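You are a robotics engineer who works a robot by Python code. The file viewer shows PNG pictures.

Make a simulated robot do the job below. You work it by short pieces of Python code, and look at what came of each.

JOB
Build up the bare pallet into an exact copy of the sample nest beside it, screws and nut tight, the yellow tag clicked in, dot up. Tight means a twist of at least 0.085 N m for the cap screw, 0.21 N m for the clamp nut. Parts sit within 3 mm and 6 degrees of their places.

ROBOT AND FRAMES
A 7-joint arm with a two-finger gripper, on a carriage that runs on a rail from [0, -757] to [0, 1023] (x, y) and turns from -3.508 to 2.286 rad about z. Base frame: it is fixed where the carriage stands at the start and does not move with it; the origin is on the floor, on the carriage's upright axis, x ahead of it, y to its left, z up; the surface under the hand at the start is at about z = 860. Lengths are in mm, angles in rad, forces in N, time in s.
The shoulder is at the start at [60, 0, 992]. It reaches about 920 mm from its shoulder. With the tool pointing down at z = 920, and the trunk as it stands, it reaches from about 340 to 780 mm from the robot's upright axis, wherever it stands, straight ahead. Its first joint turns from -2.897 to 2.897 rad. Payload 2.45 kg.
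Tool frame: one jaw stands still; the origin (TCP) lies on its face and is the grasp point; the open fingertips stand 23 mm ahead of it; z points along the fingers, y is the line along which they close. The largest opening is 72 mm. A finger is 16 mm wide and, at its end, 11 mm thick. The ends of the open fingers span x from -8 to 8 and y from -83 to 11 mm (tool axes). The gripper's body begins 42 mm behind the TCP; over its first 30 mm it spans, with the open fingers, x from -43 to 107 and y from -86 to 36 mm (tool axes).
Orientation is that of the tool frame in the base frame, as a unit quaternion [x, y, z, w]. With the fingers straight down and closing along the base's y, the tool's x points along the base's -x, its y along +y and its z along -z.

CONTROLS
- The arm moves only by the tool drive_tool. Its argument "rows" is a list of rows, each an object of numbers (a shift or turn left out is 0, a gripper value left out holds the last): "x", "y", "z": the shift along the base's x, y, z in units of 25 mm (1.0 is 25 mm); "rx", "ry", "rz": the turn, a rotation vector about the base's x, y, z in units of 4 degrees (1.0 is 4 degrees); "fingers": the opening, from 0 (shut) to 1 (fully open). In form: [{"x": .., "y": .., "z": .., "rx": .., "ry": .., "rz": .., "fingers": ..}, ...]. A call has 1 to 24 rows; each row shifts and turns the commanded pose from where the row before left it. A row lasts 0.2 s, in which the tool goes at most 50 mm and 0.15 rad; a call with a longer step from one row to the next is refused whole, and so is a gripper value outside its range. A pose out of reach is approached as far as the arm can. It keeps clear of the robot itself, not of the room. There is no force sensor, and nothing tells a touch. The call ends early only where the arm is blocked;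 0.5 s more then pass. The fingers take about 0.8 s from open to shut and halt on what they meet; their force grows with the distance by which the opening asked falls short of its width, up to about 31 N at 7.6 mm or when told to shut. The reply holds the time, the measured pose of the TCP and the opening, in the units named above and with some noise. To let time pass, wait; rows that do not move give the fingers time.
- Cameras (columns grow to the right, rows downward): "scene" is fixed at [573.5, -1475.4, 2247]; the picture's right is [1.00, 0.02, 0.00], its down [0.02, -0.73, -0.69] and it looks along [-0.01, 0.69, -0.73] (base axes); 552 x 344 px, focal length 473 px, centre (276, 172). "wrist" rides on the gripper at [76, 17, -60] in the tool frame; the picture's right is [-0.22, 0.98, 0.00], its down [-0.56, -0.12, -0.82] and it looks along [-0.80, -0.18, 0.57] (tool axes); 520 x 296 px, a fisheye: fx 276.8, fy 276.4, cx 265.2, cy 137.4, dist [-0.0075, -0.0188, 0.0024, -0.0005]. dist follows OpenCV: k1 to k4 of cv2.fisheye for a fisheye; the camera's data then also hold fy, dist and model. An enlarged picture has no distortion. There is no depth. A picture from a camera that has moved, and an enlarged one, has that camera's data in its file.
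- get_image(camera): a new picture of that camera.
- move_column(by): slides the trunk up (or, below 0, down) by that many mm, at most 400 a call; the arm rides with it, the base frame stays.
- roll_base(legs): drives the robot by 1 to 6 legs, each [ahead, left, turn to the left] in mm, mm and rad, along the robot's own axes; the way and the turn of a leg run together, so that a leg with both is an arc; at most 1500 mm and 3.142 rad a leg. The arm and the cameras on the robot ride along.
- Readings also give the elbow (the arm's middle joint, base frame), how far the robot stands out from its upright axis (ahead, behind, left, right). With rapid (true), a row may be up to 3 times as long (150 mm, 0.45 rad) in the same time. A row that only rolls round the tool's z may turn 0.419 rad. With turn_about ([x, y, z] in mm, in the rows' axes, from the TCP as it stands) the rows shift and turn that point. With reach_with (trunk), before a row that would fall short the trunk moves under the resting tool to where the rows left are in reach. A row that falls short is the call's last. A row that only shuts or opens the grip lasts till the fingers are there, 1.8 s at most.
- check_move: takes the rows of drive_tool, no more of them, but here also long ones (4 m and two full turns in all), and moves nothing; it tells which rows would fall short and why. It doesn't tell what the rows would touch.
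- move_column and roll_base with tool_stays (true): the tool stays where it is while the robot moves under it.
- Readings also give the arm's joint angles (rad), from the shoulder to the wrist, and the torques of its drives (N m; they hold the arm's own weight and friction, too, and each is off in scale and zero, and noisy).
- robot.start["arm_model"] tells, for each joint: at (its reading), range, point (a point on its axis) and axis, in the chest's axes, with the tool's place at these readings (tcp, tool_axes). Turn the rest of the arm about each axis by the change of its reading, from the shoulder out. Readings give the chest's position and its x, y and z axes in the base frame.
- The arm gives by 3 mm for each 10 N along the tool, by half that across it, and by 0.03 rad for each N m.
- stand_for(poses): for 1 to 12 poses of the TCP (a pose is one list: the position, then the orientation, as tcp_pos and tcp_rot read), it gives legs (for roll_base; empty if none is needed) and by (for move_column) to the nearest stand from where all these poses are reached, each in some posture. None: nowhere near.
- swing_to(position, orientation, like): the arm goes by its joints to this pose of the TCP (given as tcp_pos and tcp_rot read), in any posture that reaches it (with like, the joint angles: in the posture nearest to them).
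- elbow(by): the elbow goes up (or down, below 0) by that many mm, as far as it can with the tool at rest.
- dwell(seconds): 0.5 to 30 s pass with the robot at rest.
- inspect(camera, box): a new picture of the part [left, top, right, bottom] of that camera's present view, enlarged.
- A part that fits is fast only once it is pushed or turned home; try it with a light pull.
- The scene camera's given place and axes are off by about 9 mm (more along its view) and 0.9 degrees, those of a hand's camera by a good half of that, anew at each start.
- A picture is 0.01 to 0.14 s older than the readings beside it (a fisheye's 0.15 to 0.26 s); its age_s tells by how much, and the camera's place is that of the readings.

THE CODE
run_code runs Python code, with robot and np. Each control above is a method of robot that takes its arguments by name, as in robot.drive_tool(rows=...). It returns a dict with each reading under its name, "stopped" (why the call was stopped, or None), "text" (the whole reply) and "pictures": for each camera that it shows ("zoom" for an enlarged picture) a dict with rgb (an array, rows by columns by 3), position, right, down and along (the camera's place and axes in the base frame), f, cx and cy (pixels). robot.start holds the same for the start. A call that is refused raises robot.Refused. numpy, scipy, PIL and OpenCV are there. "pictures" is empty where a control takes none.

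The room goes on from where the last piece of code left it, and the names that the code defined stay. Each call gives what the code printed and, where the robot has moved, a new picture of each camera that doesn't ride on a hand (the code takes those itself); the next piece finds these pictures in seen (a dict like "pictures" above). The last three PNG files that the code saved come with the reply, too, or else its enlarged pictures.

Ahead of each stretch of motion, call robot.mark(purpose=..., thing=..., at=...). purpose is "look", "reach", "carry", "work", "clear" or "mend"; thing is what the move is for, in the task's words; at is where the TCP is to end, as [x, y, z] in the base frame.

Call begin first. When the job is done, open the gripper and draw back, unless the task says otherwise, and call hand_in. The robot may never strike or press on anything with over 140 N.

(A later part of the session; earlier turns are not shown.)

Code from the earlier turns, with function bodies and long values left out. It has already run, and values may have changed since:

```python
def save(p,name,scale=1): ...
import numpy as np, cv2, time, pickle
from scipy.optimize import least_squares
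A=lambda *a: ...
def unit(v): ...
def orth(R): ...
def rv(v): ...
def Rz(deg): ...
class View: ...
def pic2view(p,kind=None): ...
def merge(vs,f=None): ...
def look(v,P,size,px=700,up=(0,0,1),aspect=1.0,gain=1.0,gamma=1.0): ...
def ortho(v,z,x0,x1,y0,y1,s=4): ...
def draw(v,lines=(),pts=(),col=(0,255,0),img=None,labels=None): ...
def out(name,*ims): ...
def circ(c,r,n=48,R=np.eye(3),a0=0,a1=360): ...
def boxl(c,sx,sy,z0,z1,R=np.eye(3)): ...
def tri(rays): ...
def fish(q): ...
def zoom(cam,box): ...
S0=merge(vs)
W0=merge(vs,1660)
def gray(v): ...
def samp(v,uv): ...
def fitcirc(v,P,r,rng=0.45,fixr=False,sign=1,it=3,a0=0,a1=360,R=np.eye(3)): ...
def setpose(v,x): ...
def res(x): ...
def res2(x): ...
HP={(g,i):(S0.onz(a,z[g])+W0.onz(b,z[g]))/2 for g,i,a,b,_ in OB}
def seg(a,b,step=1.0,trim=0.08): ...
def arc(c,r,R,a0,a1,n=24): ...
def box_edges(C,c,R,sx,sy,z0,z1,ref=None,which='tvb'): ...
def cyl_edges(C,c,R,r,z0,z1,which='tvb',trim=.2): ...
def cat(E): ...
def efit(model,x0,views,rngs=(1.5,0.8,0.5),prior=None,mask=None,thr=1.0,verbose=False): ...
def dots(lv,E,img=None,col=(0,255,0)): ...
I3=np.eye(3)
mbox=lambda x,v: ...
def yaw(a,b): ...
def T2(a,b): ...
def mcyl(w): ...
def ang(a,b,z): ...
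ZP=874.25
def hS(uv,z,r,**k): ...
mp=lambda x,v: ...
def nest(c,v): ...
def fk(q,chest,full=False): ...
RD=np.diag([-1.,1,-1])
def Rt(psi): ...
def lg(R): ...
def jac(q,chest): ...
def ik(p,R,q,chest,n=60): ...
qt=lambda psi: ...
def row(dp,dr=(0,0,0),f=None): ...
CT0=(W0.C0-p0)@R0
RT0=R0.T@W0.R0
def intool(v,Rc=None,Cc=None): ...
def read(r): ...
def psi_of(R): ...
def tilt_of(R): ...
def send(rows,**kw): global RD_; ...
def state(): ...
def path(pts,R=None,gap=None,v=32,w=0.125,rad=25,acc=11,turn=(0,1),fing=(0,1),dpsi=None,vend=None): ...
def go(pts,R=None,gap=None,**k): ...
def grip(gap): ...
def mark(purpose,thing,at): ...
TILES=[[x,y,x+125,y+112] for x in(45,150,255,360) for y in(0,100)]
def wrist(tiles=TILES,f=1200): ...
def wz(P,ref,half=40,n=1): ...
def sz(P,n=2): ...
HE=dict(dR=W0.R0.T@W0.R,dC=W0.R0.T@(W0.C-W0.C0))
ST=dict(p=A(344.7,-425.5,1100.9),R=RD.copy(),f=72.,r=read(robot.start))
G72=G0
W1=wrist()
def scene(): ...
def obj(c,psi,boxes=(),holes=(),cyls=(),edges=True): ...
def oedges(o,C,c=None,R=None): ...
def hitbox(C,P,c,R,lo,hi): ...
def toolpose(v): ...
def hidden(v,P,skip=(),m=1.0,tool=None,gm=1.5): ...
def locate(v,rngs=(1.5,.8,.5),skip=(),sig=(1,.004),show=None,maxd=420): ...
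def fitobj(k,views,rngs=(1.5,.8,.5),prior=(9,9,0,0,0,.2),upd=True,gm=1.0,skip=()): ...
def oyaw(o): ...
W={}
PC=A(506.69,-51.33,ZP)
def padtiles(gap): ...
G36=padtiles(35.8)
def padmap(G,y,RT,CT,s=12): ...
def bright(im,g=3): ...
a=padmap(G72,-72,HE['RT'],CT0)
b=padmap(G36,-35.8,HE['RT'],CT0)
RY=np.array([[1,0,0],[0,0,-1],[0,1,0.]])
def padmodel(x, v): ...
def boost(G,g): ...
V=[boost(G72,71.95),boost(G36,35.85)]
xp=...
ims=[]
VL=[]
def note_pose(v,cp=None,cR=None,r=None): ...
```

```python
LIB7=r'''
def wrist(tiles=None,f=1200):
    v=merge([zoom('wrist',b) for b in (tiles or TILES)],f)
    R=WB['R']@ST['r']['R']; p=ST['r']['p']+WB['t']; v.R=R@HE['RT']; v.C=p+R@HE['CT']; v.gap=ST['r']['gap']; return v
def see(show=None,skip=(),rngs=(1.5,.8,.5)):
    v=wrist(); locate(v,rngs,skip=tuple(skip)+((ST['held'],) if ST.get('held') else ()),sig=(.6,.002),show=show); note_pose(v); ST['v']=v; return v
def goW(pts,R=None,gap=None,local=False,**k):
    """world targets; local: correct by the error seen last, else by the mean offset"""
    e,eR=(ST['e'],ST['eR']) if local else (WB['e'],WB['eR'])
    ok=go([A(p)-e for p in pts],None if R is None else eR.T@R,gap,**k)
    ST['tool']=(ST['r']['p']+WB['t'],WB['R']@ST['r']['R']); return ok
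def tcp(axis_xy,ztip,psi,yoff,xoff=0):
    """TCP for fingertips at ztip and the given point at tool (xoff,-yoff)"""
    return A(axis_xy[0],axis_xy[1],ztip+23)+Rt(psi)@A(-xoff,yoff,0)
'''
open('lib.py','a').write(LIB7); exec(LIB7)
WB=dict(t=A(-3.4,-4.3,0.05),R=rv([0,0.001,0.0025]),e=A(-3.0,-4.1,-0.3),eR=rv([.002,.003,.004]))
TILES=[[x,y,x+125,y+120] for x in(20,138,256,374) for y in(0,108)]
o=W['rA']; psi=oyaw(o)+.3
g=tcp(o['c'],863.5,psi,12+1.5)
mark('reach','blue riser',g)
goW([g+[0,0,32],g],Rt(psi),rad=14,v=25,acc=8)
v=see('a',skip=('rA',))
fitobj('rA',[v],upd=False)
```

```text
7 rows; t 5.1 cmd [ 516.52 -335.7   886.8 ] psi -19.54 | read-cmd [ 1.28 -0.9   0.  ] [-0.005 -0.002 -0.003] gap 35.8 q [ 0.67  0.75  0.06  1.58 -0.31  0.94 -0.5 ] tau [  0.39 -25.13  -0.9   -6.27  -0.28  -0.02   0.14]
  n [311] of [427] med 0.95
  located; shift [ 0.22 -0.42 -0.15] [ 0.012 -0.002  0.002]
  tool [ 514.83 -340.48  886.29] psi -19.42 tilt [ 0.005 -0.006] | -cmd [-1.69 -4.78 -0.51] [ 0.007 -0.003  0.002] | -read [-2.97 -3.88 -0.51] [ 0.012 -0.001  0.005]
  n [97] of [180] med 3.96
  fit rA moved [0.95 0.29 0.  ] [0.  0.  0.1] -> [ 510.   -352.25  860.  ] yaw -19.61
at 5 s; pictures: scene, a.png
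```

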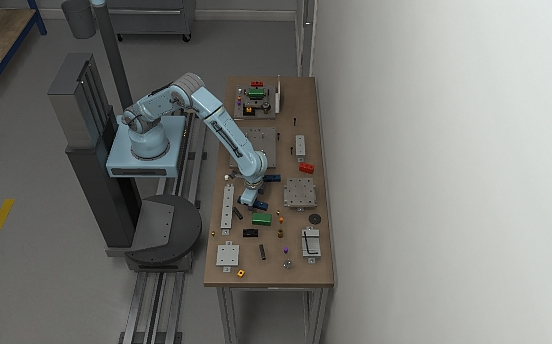

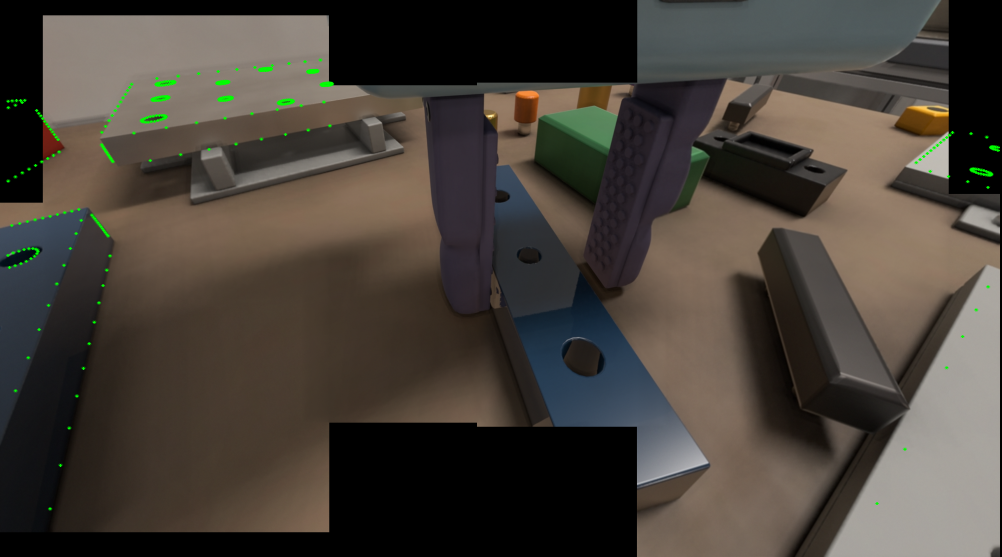

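```python
v.R=WB['R']@ST['r']['R']@HE['RT']; v.C=ST['r']['p']+WB['t']+WB['R']@ST['r']['R']@HE['CT']
locate(v,(3,2,1.2,.6,.4),sig=(.6,.002),show='a'); VL.pop(); note_pose(v)
p,R=toolpose(v); print('riser in tool',(W['rA']['c']-p)@R, lg(R.T@W['rA']['R']@RD))
s=sz(p,2)
L=boxl([0,5.5,0],16,11,-32,23)+boxl([0,-35.8-5.5,0],16,11,-32,23)
lv=look(s,p,130,600); out('b',draw(lv,[l@R.T+p for l in L]))
```

```text
n [446] of [550] med 1.07
  located; shift [-1.34 -0.28  0.93] [0.012 0.001 0.002]
  tool [ 513.08 -340.36  887.19] psi -19.44 tilt [ 0.005 -0.003] | -cmd [-3.44 -4.66  0.39] [0.007 0.    0.002] | -read [-4.72 -3.76  0.39] [0.012 0.002 0.004]
riser in tool [ -0.232 -12.979  27.121] [0.006 0.001 0.003]
at 5 s; pictures: a.png, b.png
```

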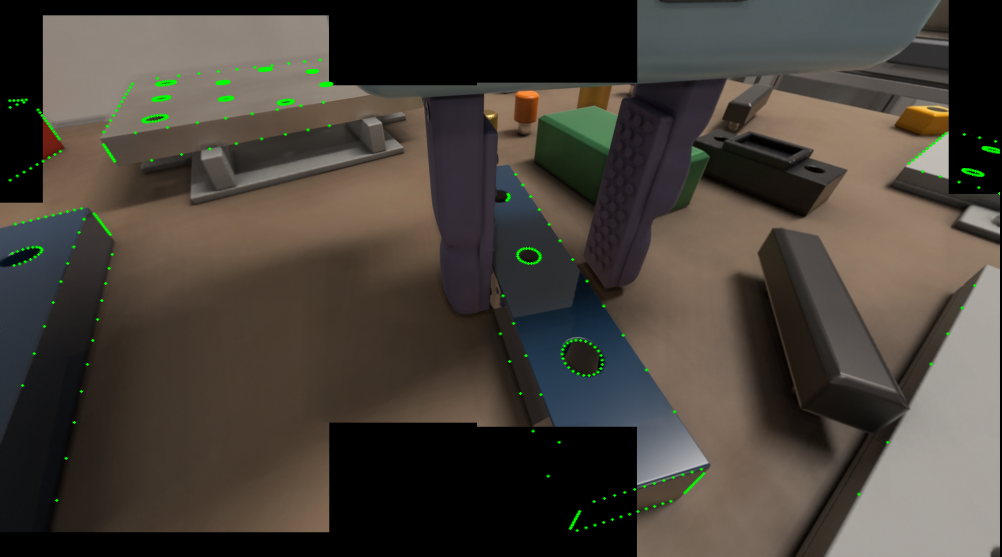

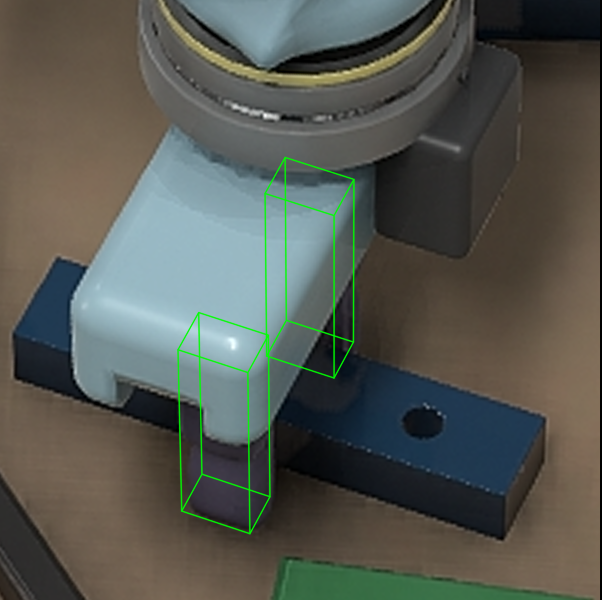

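```python
def report():
    for d in VL:
        pf,Rf=fk(d['q'],A(0,ST.get('by',0),992))
        print('vis-fk',(d['p']-pf).round(2),lg(d['R']@Rf.T).round(4),'| pic in read',((d['C0']-d['rp'])@d['rR']).round(2),lg(RT0.T@d['rR'].T@d['R0']).round(4),'| pic in vis',((d['C0']-d['p']+WB['t'])@d['R']).round(2),lg(HE['RT'].T@d['R'].T@d['R0']).round(4))
report()
grip(0)
v=see(rngs=(3,2,1.2,.6,.4),skip=('rA',))
W['rA']['c']=W['rA']['c']+toolpose(v)[1]@A(0,1,0)
fitobj('rA',[v],(2,1,.5),prior=(9,9,9,.02,.02,.2))
p,R=toolpose(v); print('riser in tool',(W['rA']['c']-p)@R, lg(R.T@W['rA']['R']@RD))
lv=look(v,W['rA']['c']+[-15,0,16],100,900,aspect=.8,gain=1.5,gamma=.7); out('a',dots(lv,oedges(W['rA'],v.C)))
```

```text
vis-fk [-3.48 -3.83  0.15] [0.002 0.002 0.003] | pic in read [ 74.5   17.82 -60.26] [-0.  0. -0.] | pic in vis [ 74.42  17.35 -59.58] [-0.009  0.005  0.002]
vis-fk [-3.53 -4.06  0.07] [0.002 0.    0.003] | pic in read [ 75.04  17.66 -59.76] [-0.002  0.005  0.001] | pic in vis [ 75.32  18.45 -60.2 ] [-0.011  0.007  0.002]
vis-fk [-4.13 -3.65  0.27] [0.011 0.003 0.003] | pic in read [ 75.58  17.65 -59.31] [-0.001  0.006  0.002] | pic in vis [ 74.43  18.54 -58.33] [-0.017  0.003 -0.003]
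t 5.9 cmd [ 516.52 -335.7   886.8 ] psi -19.54 | read-cmd [ 1.08 -1.2   0.  ] [-0.005 -0.002 -0.003] gap 23.3 q [ 0.67  0.75  0.06  1.58 -0.31  0.94 -0.5 ] tau [  1.05 -24.73   0.45  -6.67  -0.08   0.01   0.03]
  n [342] of [427] med 0.9
  located; shift [-0.39  0.6  -0.2 ] [ 0.003 -0.     0.002]
  tool [ 513.91 -340.32  886.54] psi -19.43 tilt [-0.004 -0.004] | -cmd [-2.61 -4.62 -0.26] [-0.002 -0.001  0.002] | -read [-3.69 -3.42 -0.26] [0.003 0.001 0.005]
  n [93] of [180] med 2.44
  fit rA moved [ 0.17 -0.   -0.42] [-0.2  -0.11  0.17] -> [ 509.56 -351.6   859.58] yaw -19.45
riser in tool [  0.49  -12.016  26.99 ] [0.    0.002 0.   ]
at 6 s; pictures: scene, a.png
```

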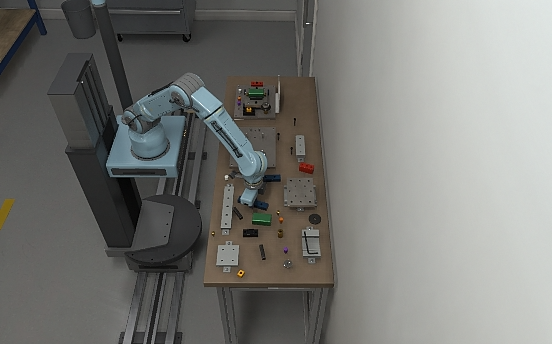

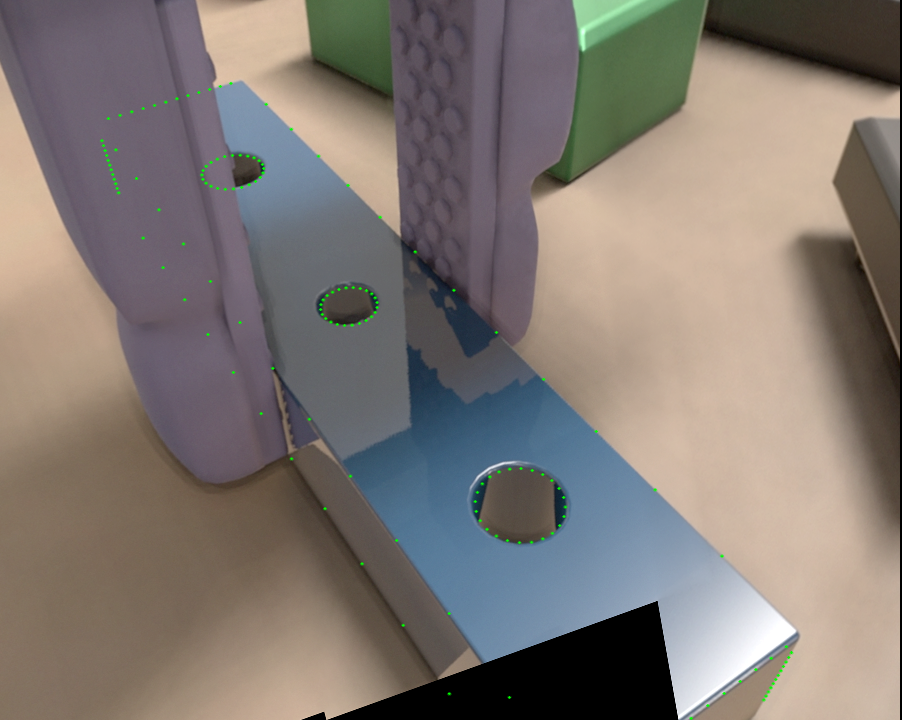

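```python
k=1000/v.img.shape[1]; out('a',cv2.resize(v.img,None,fx=k,fy=k,interpolation=cv2.INTER_AREA)[::-1,::-1])
o=W['rA']; P=o['c']+o['R']@A(-34,0,16); z1=wz(P,v); P2=o['c']+o['R']@A(0,0,16); z2=wz(P2,v)
out('b',look(z1,P,16,450,gain=1.5,gamma=.7).img,look(z2,P2,16,450,gain=1.5,gamma=.7).img)
for z_,Q,r in((z1,P,4.6),(z2,P2,3.6)):
    print(fitcirc(z_,Q,r,.1,sign=0))
```

```text
(array([ 477.624, -340.235,  875.478]), np.float64(4.5681818955685545), 0.03581050189662216)
(array([ 509.967, -351.677,  875.578]), np.float64(3.7399955036600083), 0.046724239287186276)
at 6 s; pictures: a.png, b.png
```

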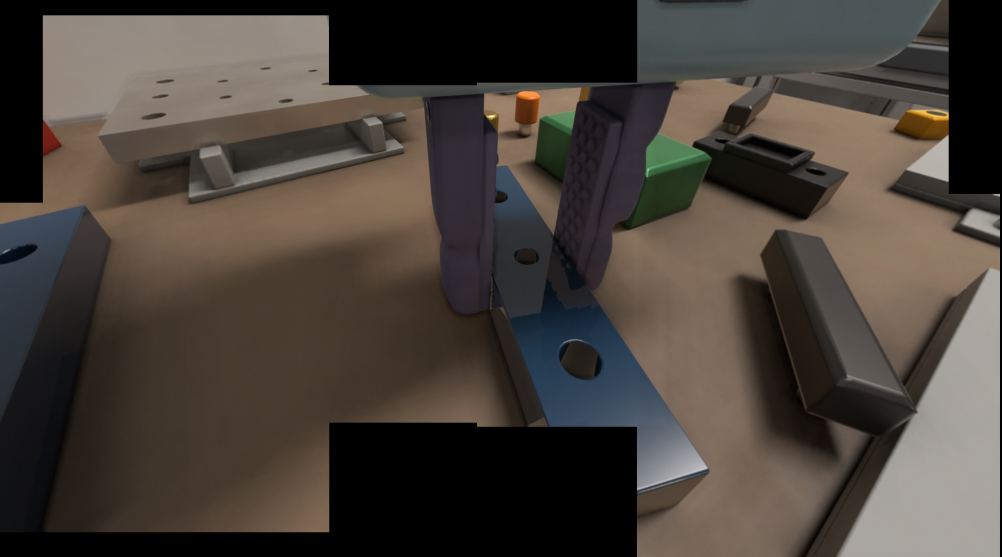

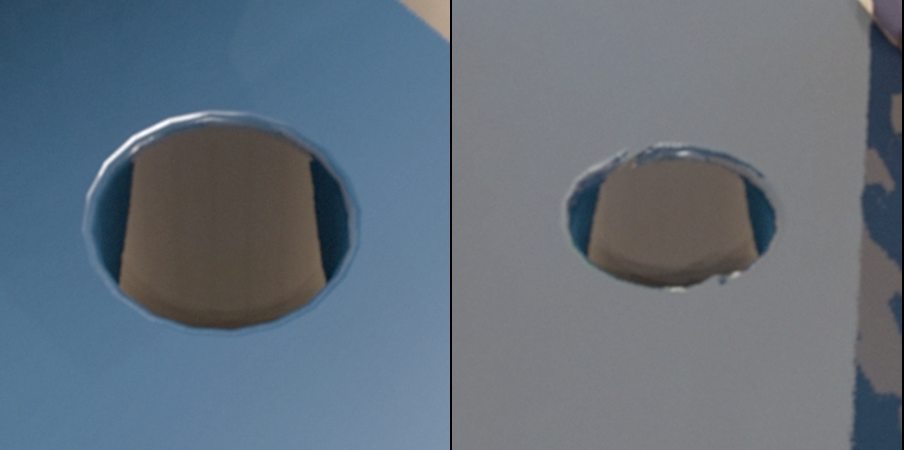

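```python
LIB8=r'''
def take(k,v=None):
    p,R=toolpose(v or ST['v']); o=W[k]; ST['held']=k; ST['hand']=((o['c']-p)@R,R.T@o['R'])
    print('  in hand',ST['hand'][0].round(2),lg(ST['hand'][1]@RD).round(4))
def sync():
    if ST.get('held'):
        p,R=ST['tool']; o=W[ST['held']]; o['c']=p+R@ST['hand'][0]; o['R']=R@ST['hand'][1]
def toolfor(c,Ro):
    R=Ro@ST['hand'][1].T; return A(c)-R@ST['hand'][0],R
def see(show=None,skip=(),rngs=(3,2,1.2,.6,.4)):
    v=wrist(); ST['tool']=toolpose(v); sync()
    locate(v,rngs,skip=tuple(skip)+((ST['held'],) if ST.get('held') else ()),sig=(.8,.005),show=show); note_pose(v); ST['v']=v; sync(); return v
def err(c,Ro=np.eye(3)):
    o=W[ST['held']]; print('  part - goal',(o['c']-A(c)).round(2),'rot deg',np.degrees(lg(o['R']@Ro.T)).round(2))
def overlay(v,keys,P,size,px=800,aspect=.75,extra=(),**k):
    k.setdefault('gain',1.5); k.setdefault('gamma',.7)
    lv=look(v,P,size,px,aspect=aspect,**k); E=[e for q in keys for e in oedges(W[q],v.C)]+list(extra)
    return dots(lv,E) if E else lv.img
'''
open('lib.py','a').write(LIB8); exec(LIB8)
for k in('rA','rB'): W[k]['holes']=[(-34,0,15.65,4.45),(0,0,15.65,3.5),(34,0,15.65,4.45)]; W[k]['boxes']=[(0,0,115.9,23.9,0.1,15.85,'tvb')]
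fitobj('rA',[v],(.8,.5,.3),prior=(9,9,9,.02,.02,.2)); take('rA')
goal=PC+[0,-52,0]
p,R=toolfor(goal+[0,0,31],I3); p1=ST['tool'][0]
mark('carry','blue riser',toolfor(goal,I3)[0])
goW([p1+[0,0,75],[p[0],p[1],p1[2]+75],p],R,rad=35,turn=(.1,.85))
v=see('a'); fitobj('rA',[v],(.8,.5,.3),prior=(9,9,9,.02,.02,.2)); take('rA'); err(goal)
```

```text
n [93] of [180] med 1.11
  fit rA moved [0.   0.17 0.76] [-0.12 -0.06 -0.11] -> [ 509.56 -351.43  860.33] yaw -19.56
  in hand [  0.54 -11.86  26.23] [0.002 0.001 0.002]
13 rows; t 8.9 cmd [510.19 -87.42 931.81] psi -0.10 | read-cmd [-1.39  0.92 -0.31] [ 0.    -0.002 -0.   ] gap 23.3 q [ 0.34  0.48  0.19  1.97 -0.35  0.82 -0.27] tau [  1.29 -21.    -0.01  -6.28  -0.03  -0.04   0.13]
  n [459] of [459] med 1.08
  located; shift [0.74 0.56 2.23] [-0.001  0.002 -0.003]
  tool [505.97 -90.51 933.67] psi -0.17 tilt [-0.001 -0.003] | -cmd [-4.22 -3.09  1.86] [-0.     0.    -0.001] | -read [-2.83 -4.01  2.17] [-0.001  0.003 -0.001]
  n [92] of [180] med 1.38
  fit rA moved [-0.14  0.5   0.07] [ 0.97  0.46 -0.13] -> [ 505.35 -101.88  907.51] yaw -0.42
  in hand [  0.68 -11.36  26.16] [-0.015  0.009  0.004]
  part - goal [-1.34  1.45 33.26] rot deg [ 0.84  0.3  -0.42]
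at 9 s; pictures: scene, a.png
```

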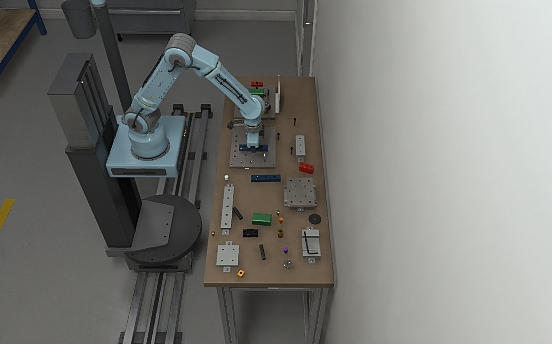

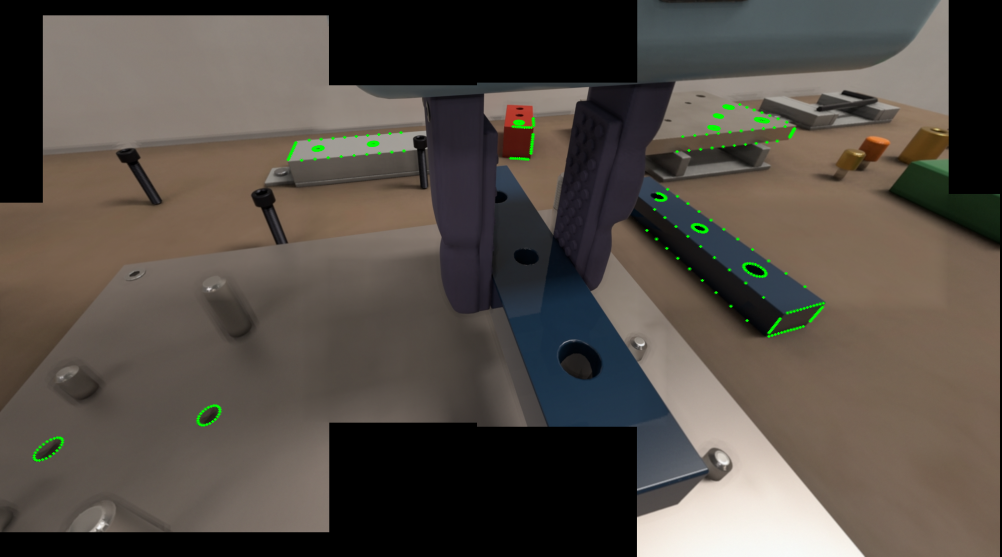

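```python
ims=[overlay(v,['pal'],PC+[0,52,0],16,260,1),overlay(v,['pal'],PC+[0,95,0],16,260,1),overlay(v,['rB'],W['rB']['c']+[-34,0,16],16,260,1),overlay(v,['sh'],HP['sh',2],16,260,1),overlay(v,['red'],HP['rd',0],40,260,1),overlay(v,['deck'],HP['dk',9],40,260,1)]
ims2=[overlay(v,[],PC+d,20,260,1,extra=[arc(PC+d,r,I3,0,360)]) for d,r in(([34,52,27],3),([18,95,10],2),([-49,-95,8],2),([-11,-95,8],2),([78,109,0],4),([-34,52,27],3))]
out('a',np.vstack([np.hstack(ims),np.hstack(ims2)]))
s=sz(W['rA']['c'],3)
out('b',overlay(s,['rA'],W['rA']['c'],150,1000,.6,extra=[e for x in(-34,34) for e in cyl_edges(s.C,goal+[x,0,0],I3,4,0,26,'vb')]))
```

```text
at 9 s; pictures: a.png, b.png
```

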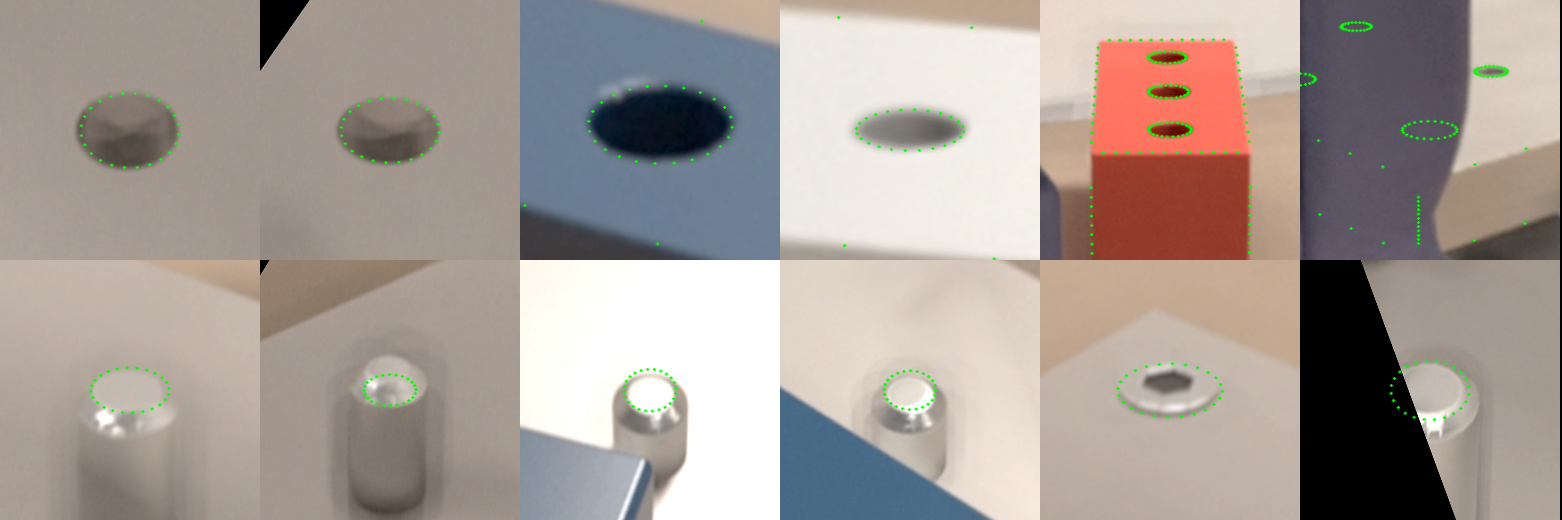

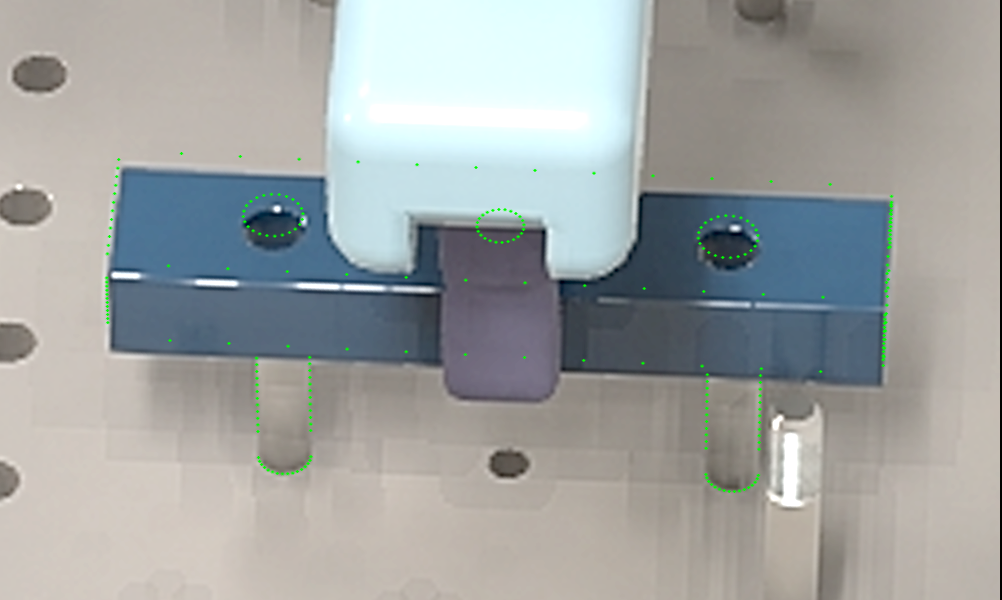

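```python
W2=v
W['rA0']=obj([*HP['rA',1][:2],860],yaw(('rA',0),('rA',2)),holes=W['rA']['holes'],edges=False)
def holeobs(v,keys,chk=True):
    O=[]
    for k in keys:
        o=W[k]
        for i,(x,y,z,r) in enumerate(o['holes']):
            P=o['c']+o['R']@A(x,y,z); Q=circ(P,r*1.3,8); q=(Q-v.C)@v.R
            if q[:,2].min()<10 or (v.C-P)[2]/np.linalg.norm(v.C-P)<.22: continue
            if samp(v,v.proj(Q)).sum(-1).min()<=0: continue
            uv=v.proj(Q)
            if uv.min()<0 or uv[:,0].max()>v.img.shape[1] or uv[:,1].max()>v.img.shape[0]: continue
            if chk and hidden(v,Q,skip=('rA',) if v is not W2 else ()).any(): continue
            Pc,rr,e=fitcirc(v,P,r,.35)
            if e<.12 and abs(rr-r)<.5: O.append((k,i,v.proj(Pc),rr,Pc-P))
    return O
W0.gap=72; W1.gap=35.8
keys=['sq','lg','sh','rB','red','deck','pal']
OBS={'S0':holeobs(S0,keys+['rA0'],False),'W0':holeobs(W0,keys+['rA0']),'W1':holeobs(W1,keys),'W2':holeobs(W2,keys)}
VW=dict(S0=S0,W0=W0,W1=W1,W2=W2)
for n in('W1','W2'):
    for k,i,uv,rr,d in OBS[n]: print(n,k,i,round(rr,2),d[:2].round(2))
keys2=keys+['rA0']
def ba(x,free):
    r=[]
    for j,(n,O) in enumerate(OBS.items()):
        v=VW[n]; c=x[6*j:6*j+6]; K=x[24:27] if n!='S0' else x[27:30]
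        vv=View(None,rv(c[3:])@v.R,v.C+c[:3],v.f*(1+K[0]),v.cx+K[1]*v.f,v.cy+K[2]*v.f)
        for k,i,uv,rr,d in O:
            m=x[30+4*keys2.index(k):][:4]; o=W[k]; H=A([h[:3] for h in o['holes']]); hc=H.mean(0)
            P=o['c']+o['R']@hc+Rz(m[3])@o['R']@(H[i]-hc)+m[:3]
            u=vv.proj(P); pm=np.linalg.norm(P-vv.C)/np.linalg.norm(vv.proj(P+unit(np.cross(P-vv.C,[0,0,1])))-u)
            du=uv-u; e=np.cross(vv.ray(uv),P-vv.C); r+=list(e/(0.06 if n=='S0' else 0.04))
    r+=list(x[30+4*keys2.index('pal'):][:2]/.001)+[x[30+4*keys2.index(k)+3]/.01 for k in('pal','lg','sh','sq')]
    r+=[(x[30+4*keys2.index('rB')+2]-x[30+4*keys2.index('rA0')+2])/.01,x[30+4*keys2.index('deck')+2]/.001]
    r+=list(x[24:30]/A(free))
    return np.array(r)
for free in([1e-6]*6,[.02,1e-6,1e-6,1e-6,1e-6,1e-6],[.02,.02,.02,.02,1e-6,1e-6]):
    so=least_squares(ba,np.zeros(30+4*len(keys2)),args=(free,),loss='soft_l1',x_scale='jac'); x=so.x
    print('cost %.1f'%so.cost,'K',x[24:30].round(4)); print(x[:24].reshape(4,6)); print(dict(zip(keys2,x[30:].reshape(-1,4).round(2).tolist())))
```

```text
W1 rB 1 3.58 [0.34 0.07]
W1 rB 2 4.39 [0.48 0.02]
W1 red 0 3.35 [0.3  0.06]
W1 red 1 3.47 [0.36 0.07]
W1 red 2 3.29 [0.27 0.06]
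W1 deck 1 4.28 [ 0.09 -0.05]
W1 deck 3 4.21 [ 0.05 -0.02]
W1 deck 5 3.32 [ 0.09 -0.05]
W1 deck 9 2.76 [ 0.07 -0.05]
W2 sh 1 3.33 [0.07 0.06]
W2 sh 2 3.28 [0.15 0.01]
W2 rB 0 4.35 [ 0.12 -0.22]
W2 rB 1 3.3 [ 0.17 -0.22]
W2 red 0 3.26 [-0.23 -0.03]
W2 deck 4 3.18 [-0.13 -0.02]
W2 deck 6 3.09 [-0.1 -0. ]
W2 deck 8 2.62 [-0.05 -0.11]
W2 pal 6 3.13 [-0.13  0.12]
W2 pal 7 3.16 [-0.08  0.09]
cost 20.3 K [-0. -0.  0. -0. -0. -0.]
[[-0.732 -0.164 -0.37   0.    -0.    -0.   ]
 [-0.152  0.002 -0.122 -0.    -0.    -0.   ]
 [-0.03   0.187 -0.187 -0.001 -0.    -0.   ]
 [ 0.113 -0.142  0.023 -0.     0.     0.   ]]
{'sq': [-0.06, -0.04, -0.11, -0.0], 'lg': [-0.03, -0.01, -0.15, -0.0], 'sh': [-0.03, -0.07, 0.02, -0.0], 'rB': [0.01, 0.02, 0.29, -0.03], 'red': [-0.07, -0.09, -0.03, 0.06], 'deck': [-0.06, -0.05, -0.0, 0.02], 'pal': [0.0, 0.0, -0.06, 0.0], 'rA0': [-0.06, -0.07, 0.29, 0.02]}
cost 20.3 K [-0. -0. -0. -0. -0. -0.]
[[-0.81  -0.164 -0.396  0.    -0.    -0.   ]
 [-0.129 -0.003 -0.132 -0.    -0.    -0.   ]
 [-0.027  0.184 -0.185 -0.001 -0.    -0.   ]
 [ 0.124 -0.145  0.015 -0.     0.     0.   ]]
{'sq': [-0.07, -0.04, -0.1, -0.0], 'lg': [-0.03, -0.02, -0.14, -0.0], 'sh': [-0.03, -0.06, 0.01, -0.0], 'rB': [0.01, 0.02, 0.28, -0.03], 'red': [-0.07, -0.08, -0.03, 0.06], 'deck': [-0.06, -0.05, 0.0, 0.02], 'pal': [-0.0, 0.0, -0.06, 0.0], 'rA0': [-0.06, -0.07, 0.28, 0.02]}
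cost 20.0 K [-0.002 -0.    -0.003  0.    -0.     0.   ]
[[-0.841 -0.111 -0.001  0.    -0.    -0.   ]
 [ 0.56  -0.238 -0.596  0.     0.002 -0.   ]
 [ 0.174  0.032 -0.338 -0.     0.002 -0.   ]
 [ 0.415 -0.224 -0.181  0.     0.003  0.   ]]
{'sq': [-0.08, -0.05, -0.08, -0.0], 'lg': [-0.04, -0.02, -0.12, -0.0], 'sh': [-0.0, -0.02, 0.01, -0.0], 'rB': [0.01, 0.04, 0.3, -0.02], 'red': [-0.04, -0.04, -0.03, 0.07], 'deck': [-0.03, -0.01, 0.0, 0.02], 'pal': [0.0, 0.0, -0.05, 0.0], 'rA0': [-0.06, -0.05, 0.3, 0.03]}
at 9 s; pictures: none, as the robot has not moved
```

```python
for k in('rA','rB'): W[k]['holes']=[(-34,0,15.92,4.45),(0,0,15.92,3.5),(34,0,15.92,4.45)]
del W['rA0']
W['pal']['holes']=[(-78.02,y,-.05,4.3) for y in(-60,-30,0,30,60)]+[(0,y,-.05,3.15) for y in(-52,52,95)]
for k,d in dict(sq=[-.06,-.04,-.11],lg=[-.03,-.01,-.15],sh=[-.03,-.07,.02],red=[-.07,-.09,0],deck=[-.06,-.05,0]).items(): W[k]['c']=W[k]['c']+d
S0.C=S0.C+[-.05,0,0]
locate(v,(.6,.4),skip=('rA',),sig=(.8,.005)); VL.pop(); note_pose(v)
LIB9=r'''
def fithand(views,prior=(2,.05,2,.002,.02,.002),rngs=(1.2,.7,.4),h=None,gm=.8):
    """fit the held part in tool axes"""
    k=ST['held']; o=W[k]; p,R=ST['tool']; c0,R0=ST['hand'] if h is None else h
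    m=lambda x,v: oedges(o,v.C,p+R@(c0+x[:3]),R@rv(x[3:])@R0)
    ST['hand']=(c0,R0); sync()
    x=efit(m,np.zeros(6),views,rngs,prior=prior,mask=lambda v,P,uv:~hidden(v,P,skip=(k,),gm=gm),verbose=True,thr=.7)
    ST['hand']=(c0+x[:3],rv(x[3:])@R0); sync(); print('  in hand',ST['hand'][0].round(2),lg(ST['hand'][1]@RD).round(4))
'''
open('lib.py','a').write(LIB9); exec(LIB9)
h0=(A(.5,-12,27),RD.copy())
zs=[wz(W['rA']['c']+d,v) for d in([-48,0,16],[-25,0,16],[10,0,16])]; zz=merge(zs); zz.R=v.R; zz.C=v.C; zz.gap=v.gap
fithand([zz],h=h0); err(goal)
fithand([s],h=h0,prior=(2,.05,2,.002,.02,.02)); err(goal)
fithand([zz,s],h=h0,prior=(2,.5,2,.002,.02,.02)); err(goal)
out('a',overlay(zz,['rA'],W['rA']['c']+[-25,0,12],75,800,.9),overlay(s,['rA'],W['rA']['c'],150,800,.6))
```

```text
n [465] of [465] med 1.03
  located; shift [ 0.04 -0.14 -0.02] [ 0. -0.  0.]
  tool [506.02 -90.65 933.66] psi -0.16 tilt [-0.    -0.003] | -cmd [-4.17 -3.23  1.85] [-0.     0.    -0.001] | -read [-2.78 -4.15  2.16] [-0.     0.003 -0.001]
  n [65] of [180] med 1.24
  in hand [  0.92 -11.62  26.4 ] [-0.     0.009  0.004]
  part - goal [-1.53  1.05 33.01] rot deg [-0.02  0.34 -0.41]
  n [144] of [180] med 0.57
  in hand [  0.67 -11.99  28.66] [ 0.     0.008 -0.001]
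  part - goal [-1.28  0.68 30.75] rot deg [-0.04  0.25 -0.11]
  n [67, 144] of [180, 180] med 1.21
  in hand [  0.63 -12.    26.99] [0.001 0.02  0.011]
  part - goal [-1.24  0.67 32.42] rot deg [-0.07  0.97 -0.82]
at 9 s; pictures: a.png
```

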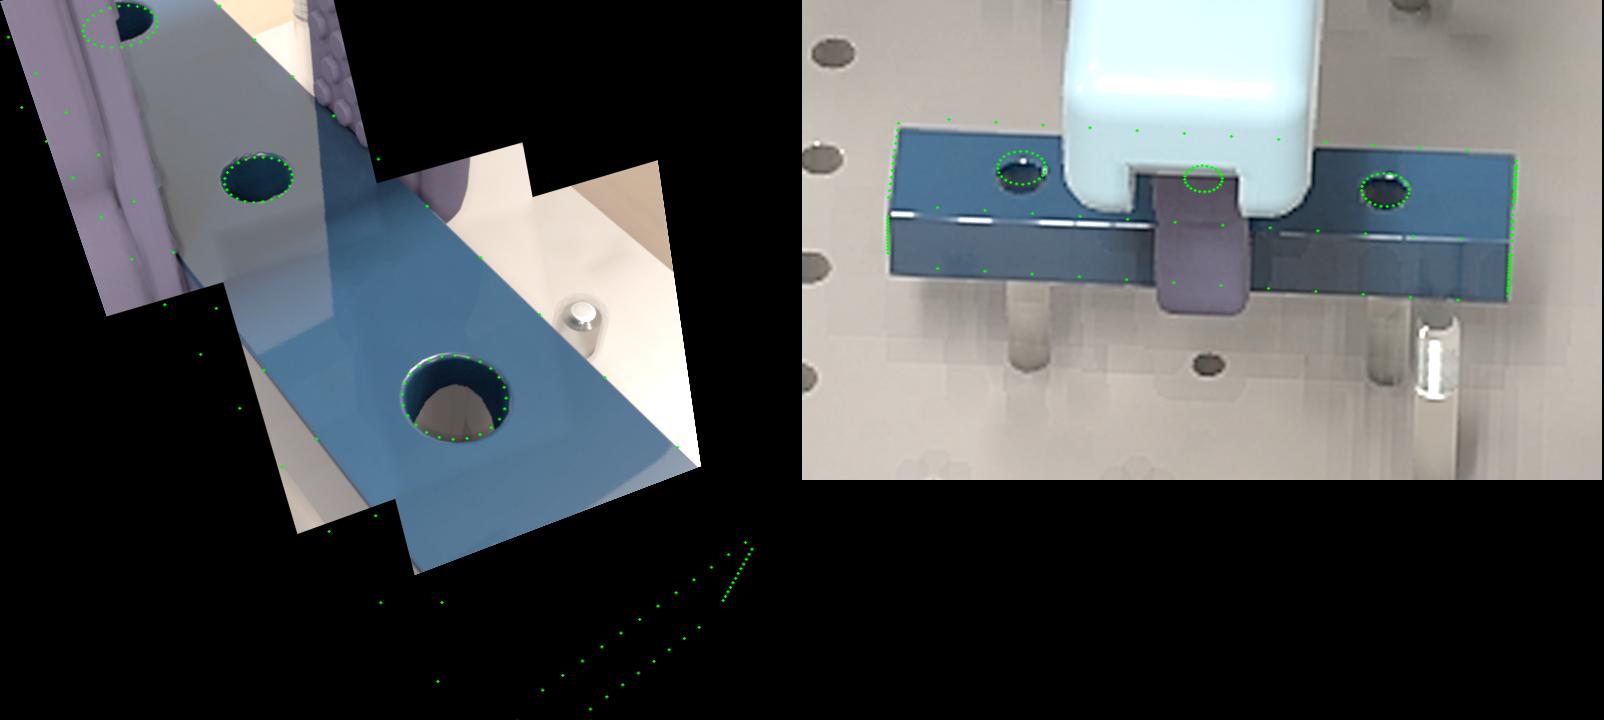

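```python
def dwell(t=.5):
    r=robot.dwell(seconds=t); ST['r']=read(r); ST['raw']=r; state()
dwell()
ST['hand']=h0
v=see(); err(goal)
s=sz(W['rA']['c'],3)
fithand([s],h=h0,prior=(2,.05,2,.002,.02,.02)); err(goal)
fithand([v],h=h0); err(goal)
report()
```

```text
t 9.4 cmd [510.19 -87.42 931.81] psi -0.10 | read-cmd [-1.39  0.82 -0.11] [ 0.    -0.002 -0.002] gap 23.3 q [ 0.34  0.48  0.19  1.97 -0.35  0.82 -0.27] tau [  1.35 -20.15   0.62  -6.89  -0.05   0.02   0.08]
  n [459] of [459] med 1.1
  located; shift [ 0.63  0.2  -0.46] [-0.001  0.001 -0.002]
  tool [505.97 -90.85 931.27] psi -0.17 tilt [-0.001 -0.004] | -cmd [-4.22 -3.43 -0.54] [-0.    -0.001 -0.001] | -read [-2.83 -4.25 -0.43] [-0.001  0.002  0.001]
  part - goal [-1.14  0.46 30.02] rot deg [-0.04 -0.26 -0.17]
  n [144] of [180] med 0.54
  in hand [  0.79 -11.99  25.91] [ 0.001  0.015 -0.004]
  part - goal [-1.43  0.47 31.11] rot deg [-0.06  0.57  0.06]
  n [94] of [180] med 0.99
  in hand [  0.65 -11.66  26.47] [0.001 0.01  0.005]
  part - goal [-1.29  0.81 30.55] rot deg [-0.07  0.3  -0.45]
vis-fk [-3.48 -3.83  0.15] [0.002 0.002 0.003] | pic in read [ 74.5   17.82 -60.26] [-0.  0. -0.] | pic in vis [ 74.42  17.35 -59.58] [-0.009  0.005  0.002]
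vis-fk [-3.53 -4.06  0.07] [0.002 0.    0.003] | pic in read [ 75.04  17.66 -59.76] [-0.002  0.005  0.001] | pic in vis [ 75.32  18.45 -60.2 ] [-0.011  0.007  0.002]
vis-fk [-4.13 -3.65  0.27] [0.011 0.003 0.003] | pic in read [ 75.58  17.65 -59.31] [-0.001  0.006  0.002] | pic in vis [ 74.43  18.54 -58.33] [-0.017  0.003 -0.003]
vis-fk [-3.4  -3.5  -0.39] [0.002 0.002 0.003] | pic in read [ 75.71  17.71 -59.21] [-0.002  0.006  0.002] | pic in vis [ 75.16  17.46 -59.35] [-0.011  0.006  0.003]
vis-fk [-3.29 -3.1   2.91] [0.003 0.001 0.002] | pic in read [ 73.18  17.85 -60.24] [ 0. -0. -0.] | pic in vis [ 73.98  17.61 -57.96] [-0.01   0.006 -0.   ]
vis-fk [-3.35 -3.3   0.52] [ 0.002 -0.     0.002] | pic in read [ 73.21  17.71 -60.24] [ 0.001  0.001 -0.001] | pic in vis [ 73.85  17.69 -60.63] [-0.008  0.005 -0.   ]
at 9 s; pictures: scene, 185_zoom.png, 186_zoom.png, 187_zoom.png
```

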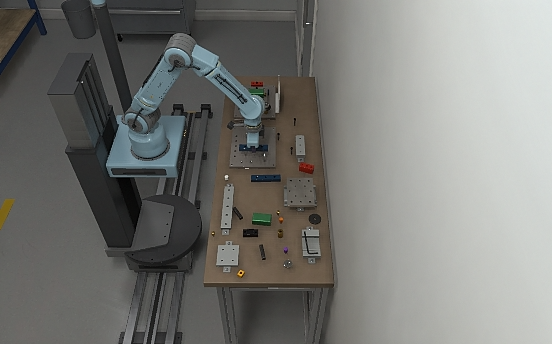

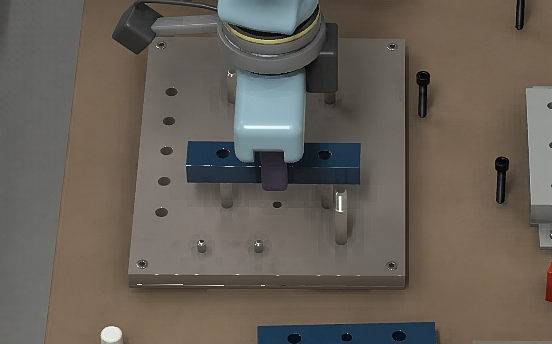

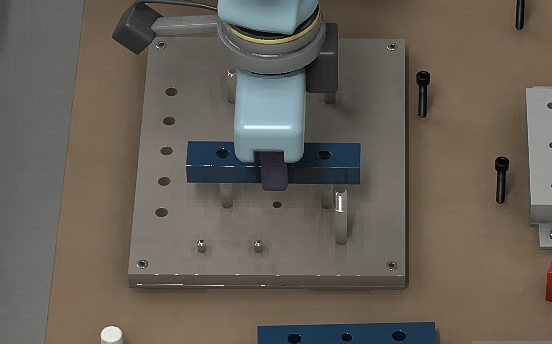

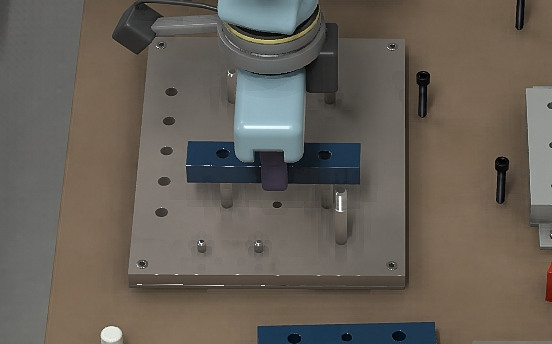

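```python
LIB10=r'''
def go(pts,R=None,gap=None,settle=2,**k):
    rows=path(pts,R,gap,**k); n=len(rows)
    ok=send(rows+[row([0,0,0]) for i in range(settle)]); print(n,'rows;',end=' '); state(); return ok
def fktool():
    p,R=fk(ST['r']['q'],A(0,ST.get('by',0),992)); return p+WB['t'],WB['R']@R
def wrist(tiles=None,f=1200):
    v=merge([zoom('wrist',b) for b in (tiles or TILES)],f)
    p,R=fktool(); v.R=R@HE['RT']; v.C=p+R@HE['CT']; v.gap=ST['r']['gap']; return v
def goW(pts,R=None,gap=None,local=False,**k):
    e,eR=(ST['e'],ST['eR']) if local else (WB['e'],WB['eR'])
    ok=go([A(p)-e for p in pts],None if R is None else eR.T@R,gap,**k)
    ST['tool']=fktool(); sync(); return ok
def note_pose(v):
    p,R=toolpose(v); pf,Rf=fktool(); cp,cR=ST['p'],ST['R']
    ST['tool']=(p,R); ST['e']=p-cp; ST['eR']=R@cR.T
    VL.append(dict(p=p,R=R,cp=cp.copy(),cR=cR.copy(),q=ST['r']['q'],pf=pf,Rf=Rf))
    print('  tool',p.round(2),'psi %.2f tilt'%psi_of(R),tilt_of(R)[:2].round(4),'| -cmd',(p-cp).round(2),lg(R@cR.T).round(4),'| -fk',(p-pf).round(2),lg(R@Rf.T).round(4))
def tiny(): out('a',np.zeros((8,8,3),np.uint8))
'''
open('lib.py','a').write(LIB10); exec(LIB10)
WB['t']=A(-3.4,-3.6,.1); WB['R']=rv([.002,.001,.0027]); WB['e']=A(-3.3,-3.9,-.3); WB['eR']=rv([.001,.001,.002])
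ST['hand']=(A(.68,-11.9,26.5),rv([0,.01,.001])@RD)
p,R=toolfor(goal+[0,0,27.6],I3)
goW([p],R,local=True)
v=see(rngs=(1.5,.8,.4)); err(goal)
s=sz(W['rA']['c'],2); out('a',overlay(s,['rA'],W['rA']['c'],150,700,.5))
```

```text
2 rows; t 10.3 cmd [511.32 -88.   928.89] psi 0.13 | read-cmd [-0.82  0.9   0.31] [-0.     0.005  0.002] gap 23.3 q [ 0.34  0.48  0.19  1.96 -0.35  0.81 -0.27] tau [  1.16 -20.03   0.73  -6.45  -0.12  -0.01  -0.02]
  n [467] of [467] med 1.04
  located; shift [-0.42  0.29  0.34] [-0.    -0.    -0.005]
  tool [507.17 -90.86 929.97] psi 0.06 tilt [-0.001 -0.005] | -cmd [-4.14 -2.86  1.08] [-0.001  0.004 -0.001] | -fk [-0.5  -0.1   0.38] [-0.    -0.    -0.005]
  part - goal [-0.06  0.56 29.23] rot deg [-0.03  0.3   0.  ]
at 10 s; pictures: scene, a.png
```

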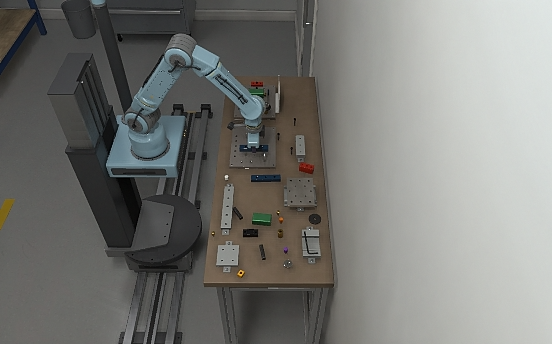

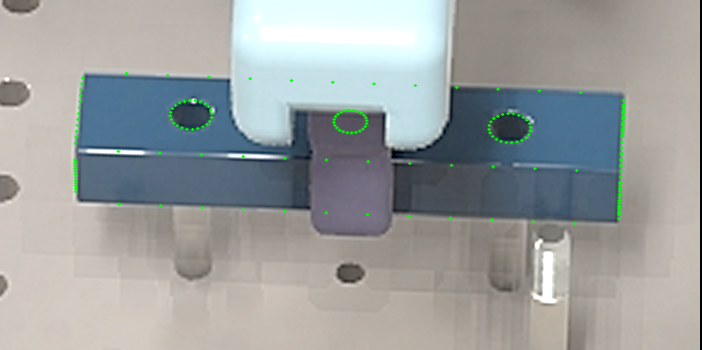

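```python
p,R=toolfor(goal+[0,0,-.3],I3)
goW([[p[0],p[1],p[2]+25],p],R,local=True,v=7,acc=3,rad=1)
v=see(rngs=(1.5,.8,.4)); err(goal)
s=sz(W['rA']['c'],2); out('a',overlay(s,['rA'],W['rA']['c'],150,700,.5))
```

```text
7 rows; t 12.2 cmd [511.23 -88.57 899.38] psi 0.12 | read-cmd [-0.83  0.67  0.92] [-0.003  0.    -0.   ] gap 23.3 q [ 0.33  0.54  0.18  1.99 -0.34  0.72 -0.24] tau [  1.66 -18.74  -0.91  -5.03  -0.47   0.13  -0.04]
  n [245] of [257] med 1.14
  located; shift [-0.13  0.71  0.17] [-0.001  0.    -0.002]
  tool [507.49 -91.86 900.26] psi 0.15 tilt [ 0.   -0.01] | -cmd [-3.74 -3.29  0.88] [-0.     0.005  0.001] | -fk [-0.18  0.55  0.17] [-0.001  0.    -0.002]
  part - goal [ 0.41 -0.42 -0.5 ] rot deg [0.02 0.01 0.1 ]
at 12 s; pictures: scene, a.png
```

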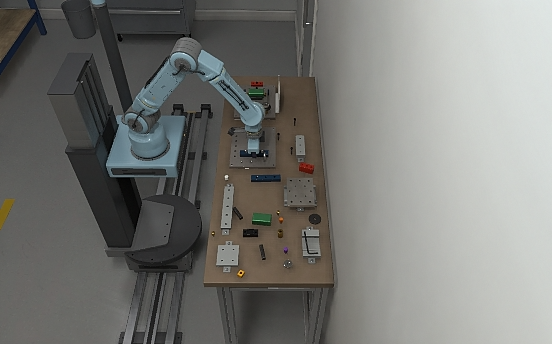

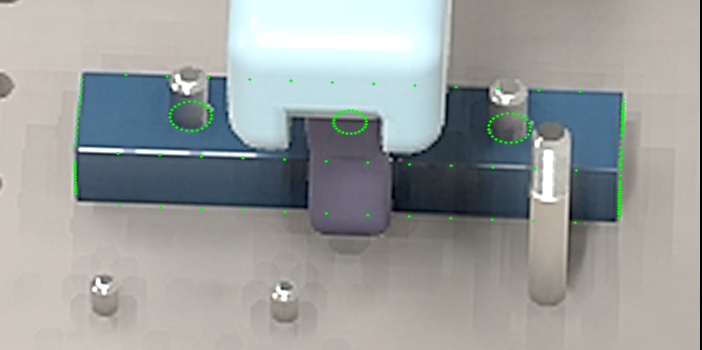

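```python
def release(gap):
    grip(gap); ST['held']=None
W['rA']['c'][2]=ZP; W['rA']['R']=Rz(oyaw(W['rA']))
mark('clear','blue riser',ST['tool'][0]+[0,1.5,50])
release(33)
o=W['rB']; psi=oyaw(o); g=tcp(o['c'],863.5,psi,13.5); p1=ST['tool'][0]
mark('reach','blue riser',g)
goW([p1+[0,1.5,8],p1+[0,1.5,62],[g[0],g[1],p1[2]+62],g+[0,0,20]],Rt(psi),rad=28,turn=(.25,.9))
v=see(rngs=(2,1.2,.6,.4))
s=sz(o['c'],2); fitobj('rB',[s],upd=False)
out('a',overlay(v,['rB'],o['c']+[-10,0,16],130,600))
```

```text
t 12.8 cmd [511.23 -88.57 899.38] psi 0.12 | read-cmd [ 0.57  0.27 -0.78] [-0.003  0.     0.002] gap 33.2 q [ 0.33  0.54  0.18  1.99 -0.34  0.71 -0.24] tau [  2.59 -19.18  -0.71  -5.57  -0.39  -0.26  -0.04]
10 rows; t 15.3 cmd [ 558.36 -209.1   906.8 ] psi 2.20 | read-cmd [ 0.54 -2.1   1.  ] [ 0.001 -0.001 -0.002] gap 33.2 q [ 0.51  0.68  0.16  1.67 -0.39  0.94 -0.57] tau [  0.99 -24.25   0.78  -6.14  -0.08  -0.02   0.1 ]
  n [353] of [397] med 1.21
  located; shift [ 0.12 -0.48  0.68] [-0.001  0.003  0.   ]
  tool [ 555.51 -214.49  907.78] psi 2.26 tilt [0.003 0.003] | -cmd [-2.85 -5.38  0.98] [0.004 0.004 0.001] | -fk [-0.05 -0.54  0.48] [-0.001  0.003  0.   ]
  n [122] of [156] med 0.42
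  fit rB moved [-0.    0.14  0.  ] [0.   0.   0.04] -> [ 555.6  -226.35  860.  ] yaw 2.31
at 15 s; pictures: scene, a.png
```

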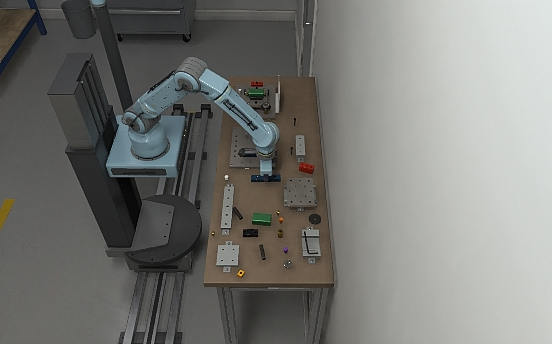

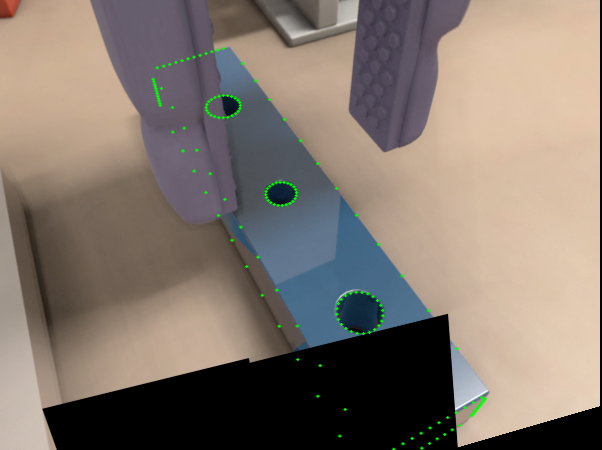

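```python
goW([g+[0,0,15],g],Rt(psi),local=True,v=14,acc=7,rad=3,settle=0)
grip(0)
v=see(rngs=(2,1.2,.6,.4),skip=('rB',))
p,R=ST['tool']; c=(o['c']-p)@R; print('before',c.round(2))
ST['held']='rB'; ST['hand']=(A(c[0],-11.9,c[2]),R.T@Rz(psi_of(R)))
fithand([v]); 
goal=PC+[0,52,0]
p,R=toolfor(goal+[0,0,29.5],I3); p1=ST['tool'][0]
mark('carry','blue riser',toolfor(goal,I3)[0])
assert 22<ST['r']['gap']<25
goW([p1+[0,0,76],[p[0],p[1],p1[2]+76],p],R,rad=35,turn=(.1,.85),acc=8)
v=see(); fithand([v]); err(goal)
s=sz(o['c'],2); out('a',overlay(s,['rB'],o['c'],150,700,.5),cv2.resize(v.img[::-1,::-1],(800,445),interpolation=cv2.INTER_AREA))
```

```text
4 rows; t 16.4 cmd [ 557.9  -207.62  885.52] psi 2.25 | read-cmd [-0.4   0.22  0.88] [-0.004  0.003 -0.001] gap 33.2 q [ 0.5   0.7   0.15  1.7  -0.38  0.88 -0.54] tau [  1.19 -24.6   -0.07  -6.09  -0.04  -0.1    0.08]
t 17.2 cmd [ 557.9  -207.62  885.52] psi 2.25 | read-cmd [-0.5   0.22  1.08] [-0.004  0.001 -0.003] gap 23.2 q [ 0.5   0.7   0.15  1.7  -0.38  0.88 -0.54] tau [  0.76 -23.63   1.12  -6.28  -0.04   0.03   0.08]
  n [151] of [175] med 0.88
  located; shift [-0.18 -0.6   0.38] [-0.002 -0.001 -0.003]
  tool [ 554.3  -211.45  886.59] psi 2.25 tilt [-0.006 -0.   ] | -cmd [-3.6  -3.83  1.06] [-0.002  0.003 -0.   ] | -fk [-0.17 -0.91  0.49] [-0.002 -0.001 -0.003]
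before [ -0.7  -14.93  26.68]
  n [92] of [180] med 1.58
  in hand [ -0.81 -11.73  26.82] [-0.005  0.     0.003]
14 rows; t 20.5 cmd [509.13  16.43 930.81] psi 0.06 | read-cmd [ 0.27 -0.73  0.49] [-0.002 -0.003  0.003] gap 23.2 q [ 0.12  0.47  0.21  2.   -0.37  0.8  -0.02] tau [  0.66 -19.74   0.64  -6.01  -0.17   0.04   0.03]
  n [357] of [393] med 1.04
  located; shift [ 1.3  -0.19  0.34] [-0.     0.002 -0.004]
  tool [506.57  11.91 931.22] psi 0.07 tilt [-0.007  0.001] | -cmd [-2.56 -4.53  0.41] [-0.001  0.002  0.   ] | -fk [ 1.1  -0.47  0.2 ] [-0.     0.002 -0.004]
  n [92] of [180] med 1.0
  in hand [ -0.85 -11.69  26.84] [ 0.001 -0.     0.003]
  part - goal [ 0.73 -0.65 30.22] rot deg [-0.48  0.05 -0.12]
at 21 s; pictures: scene, a.png
```

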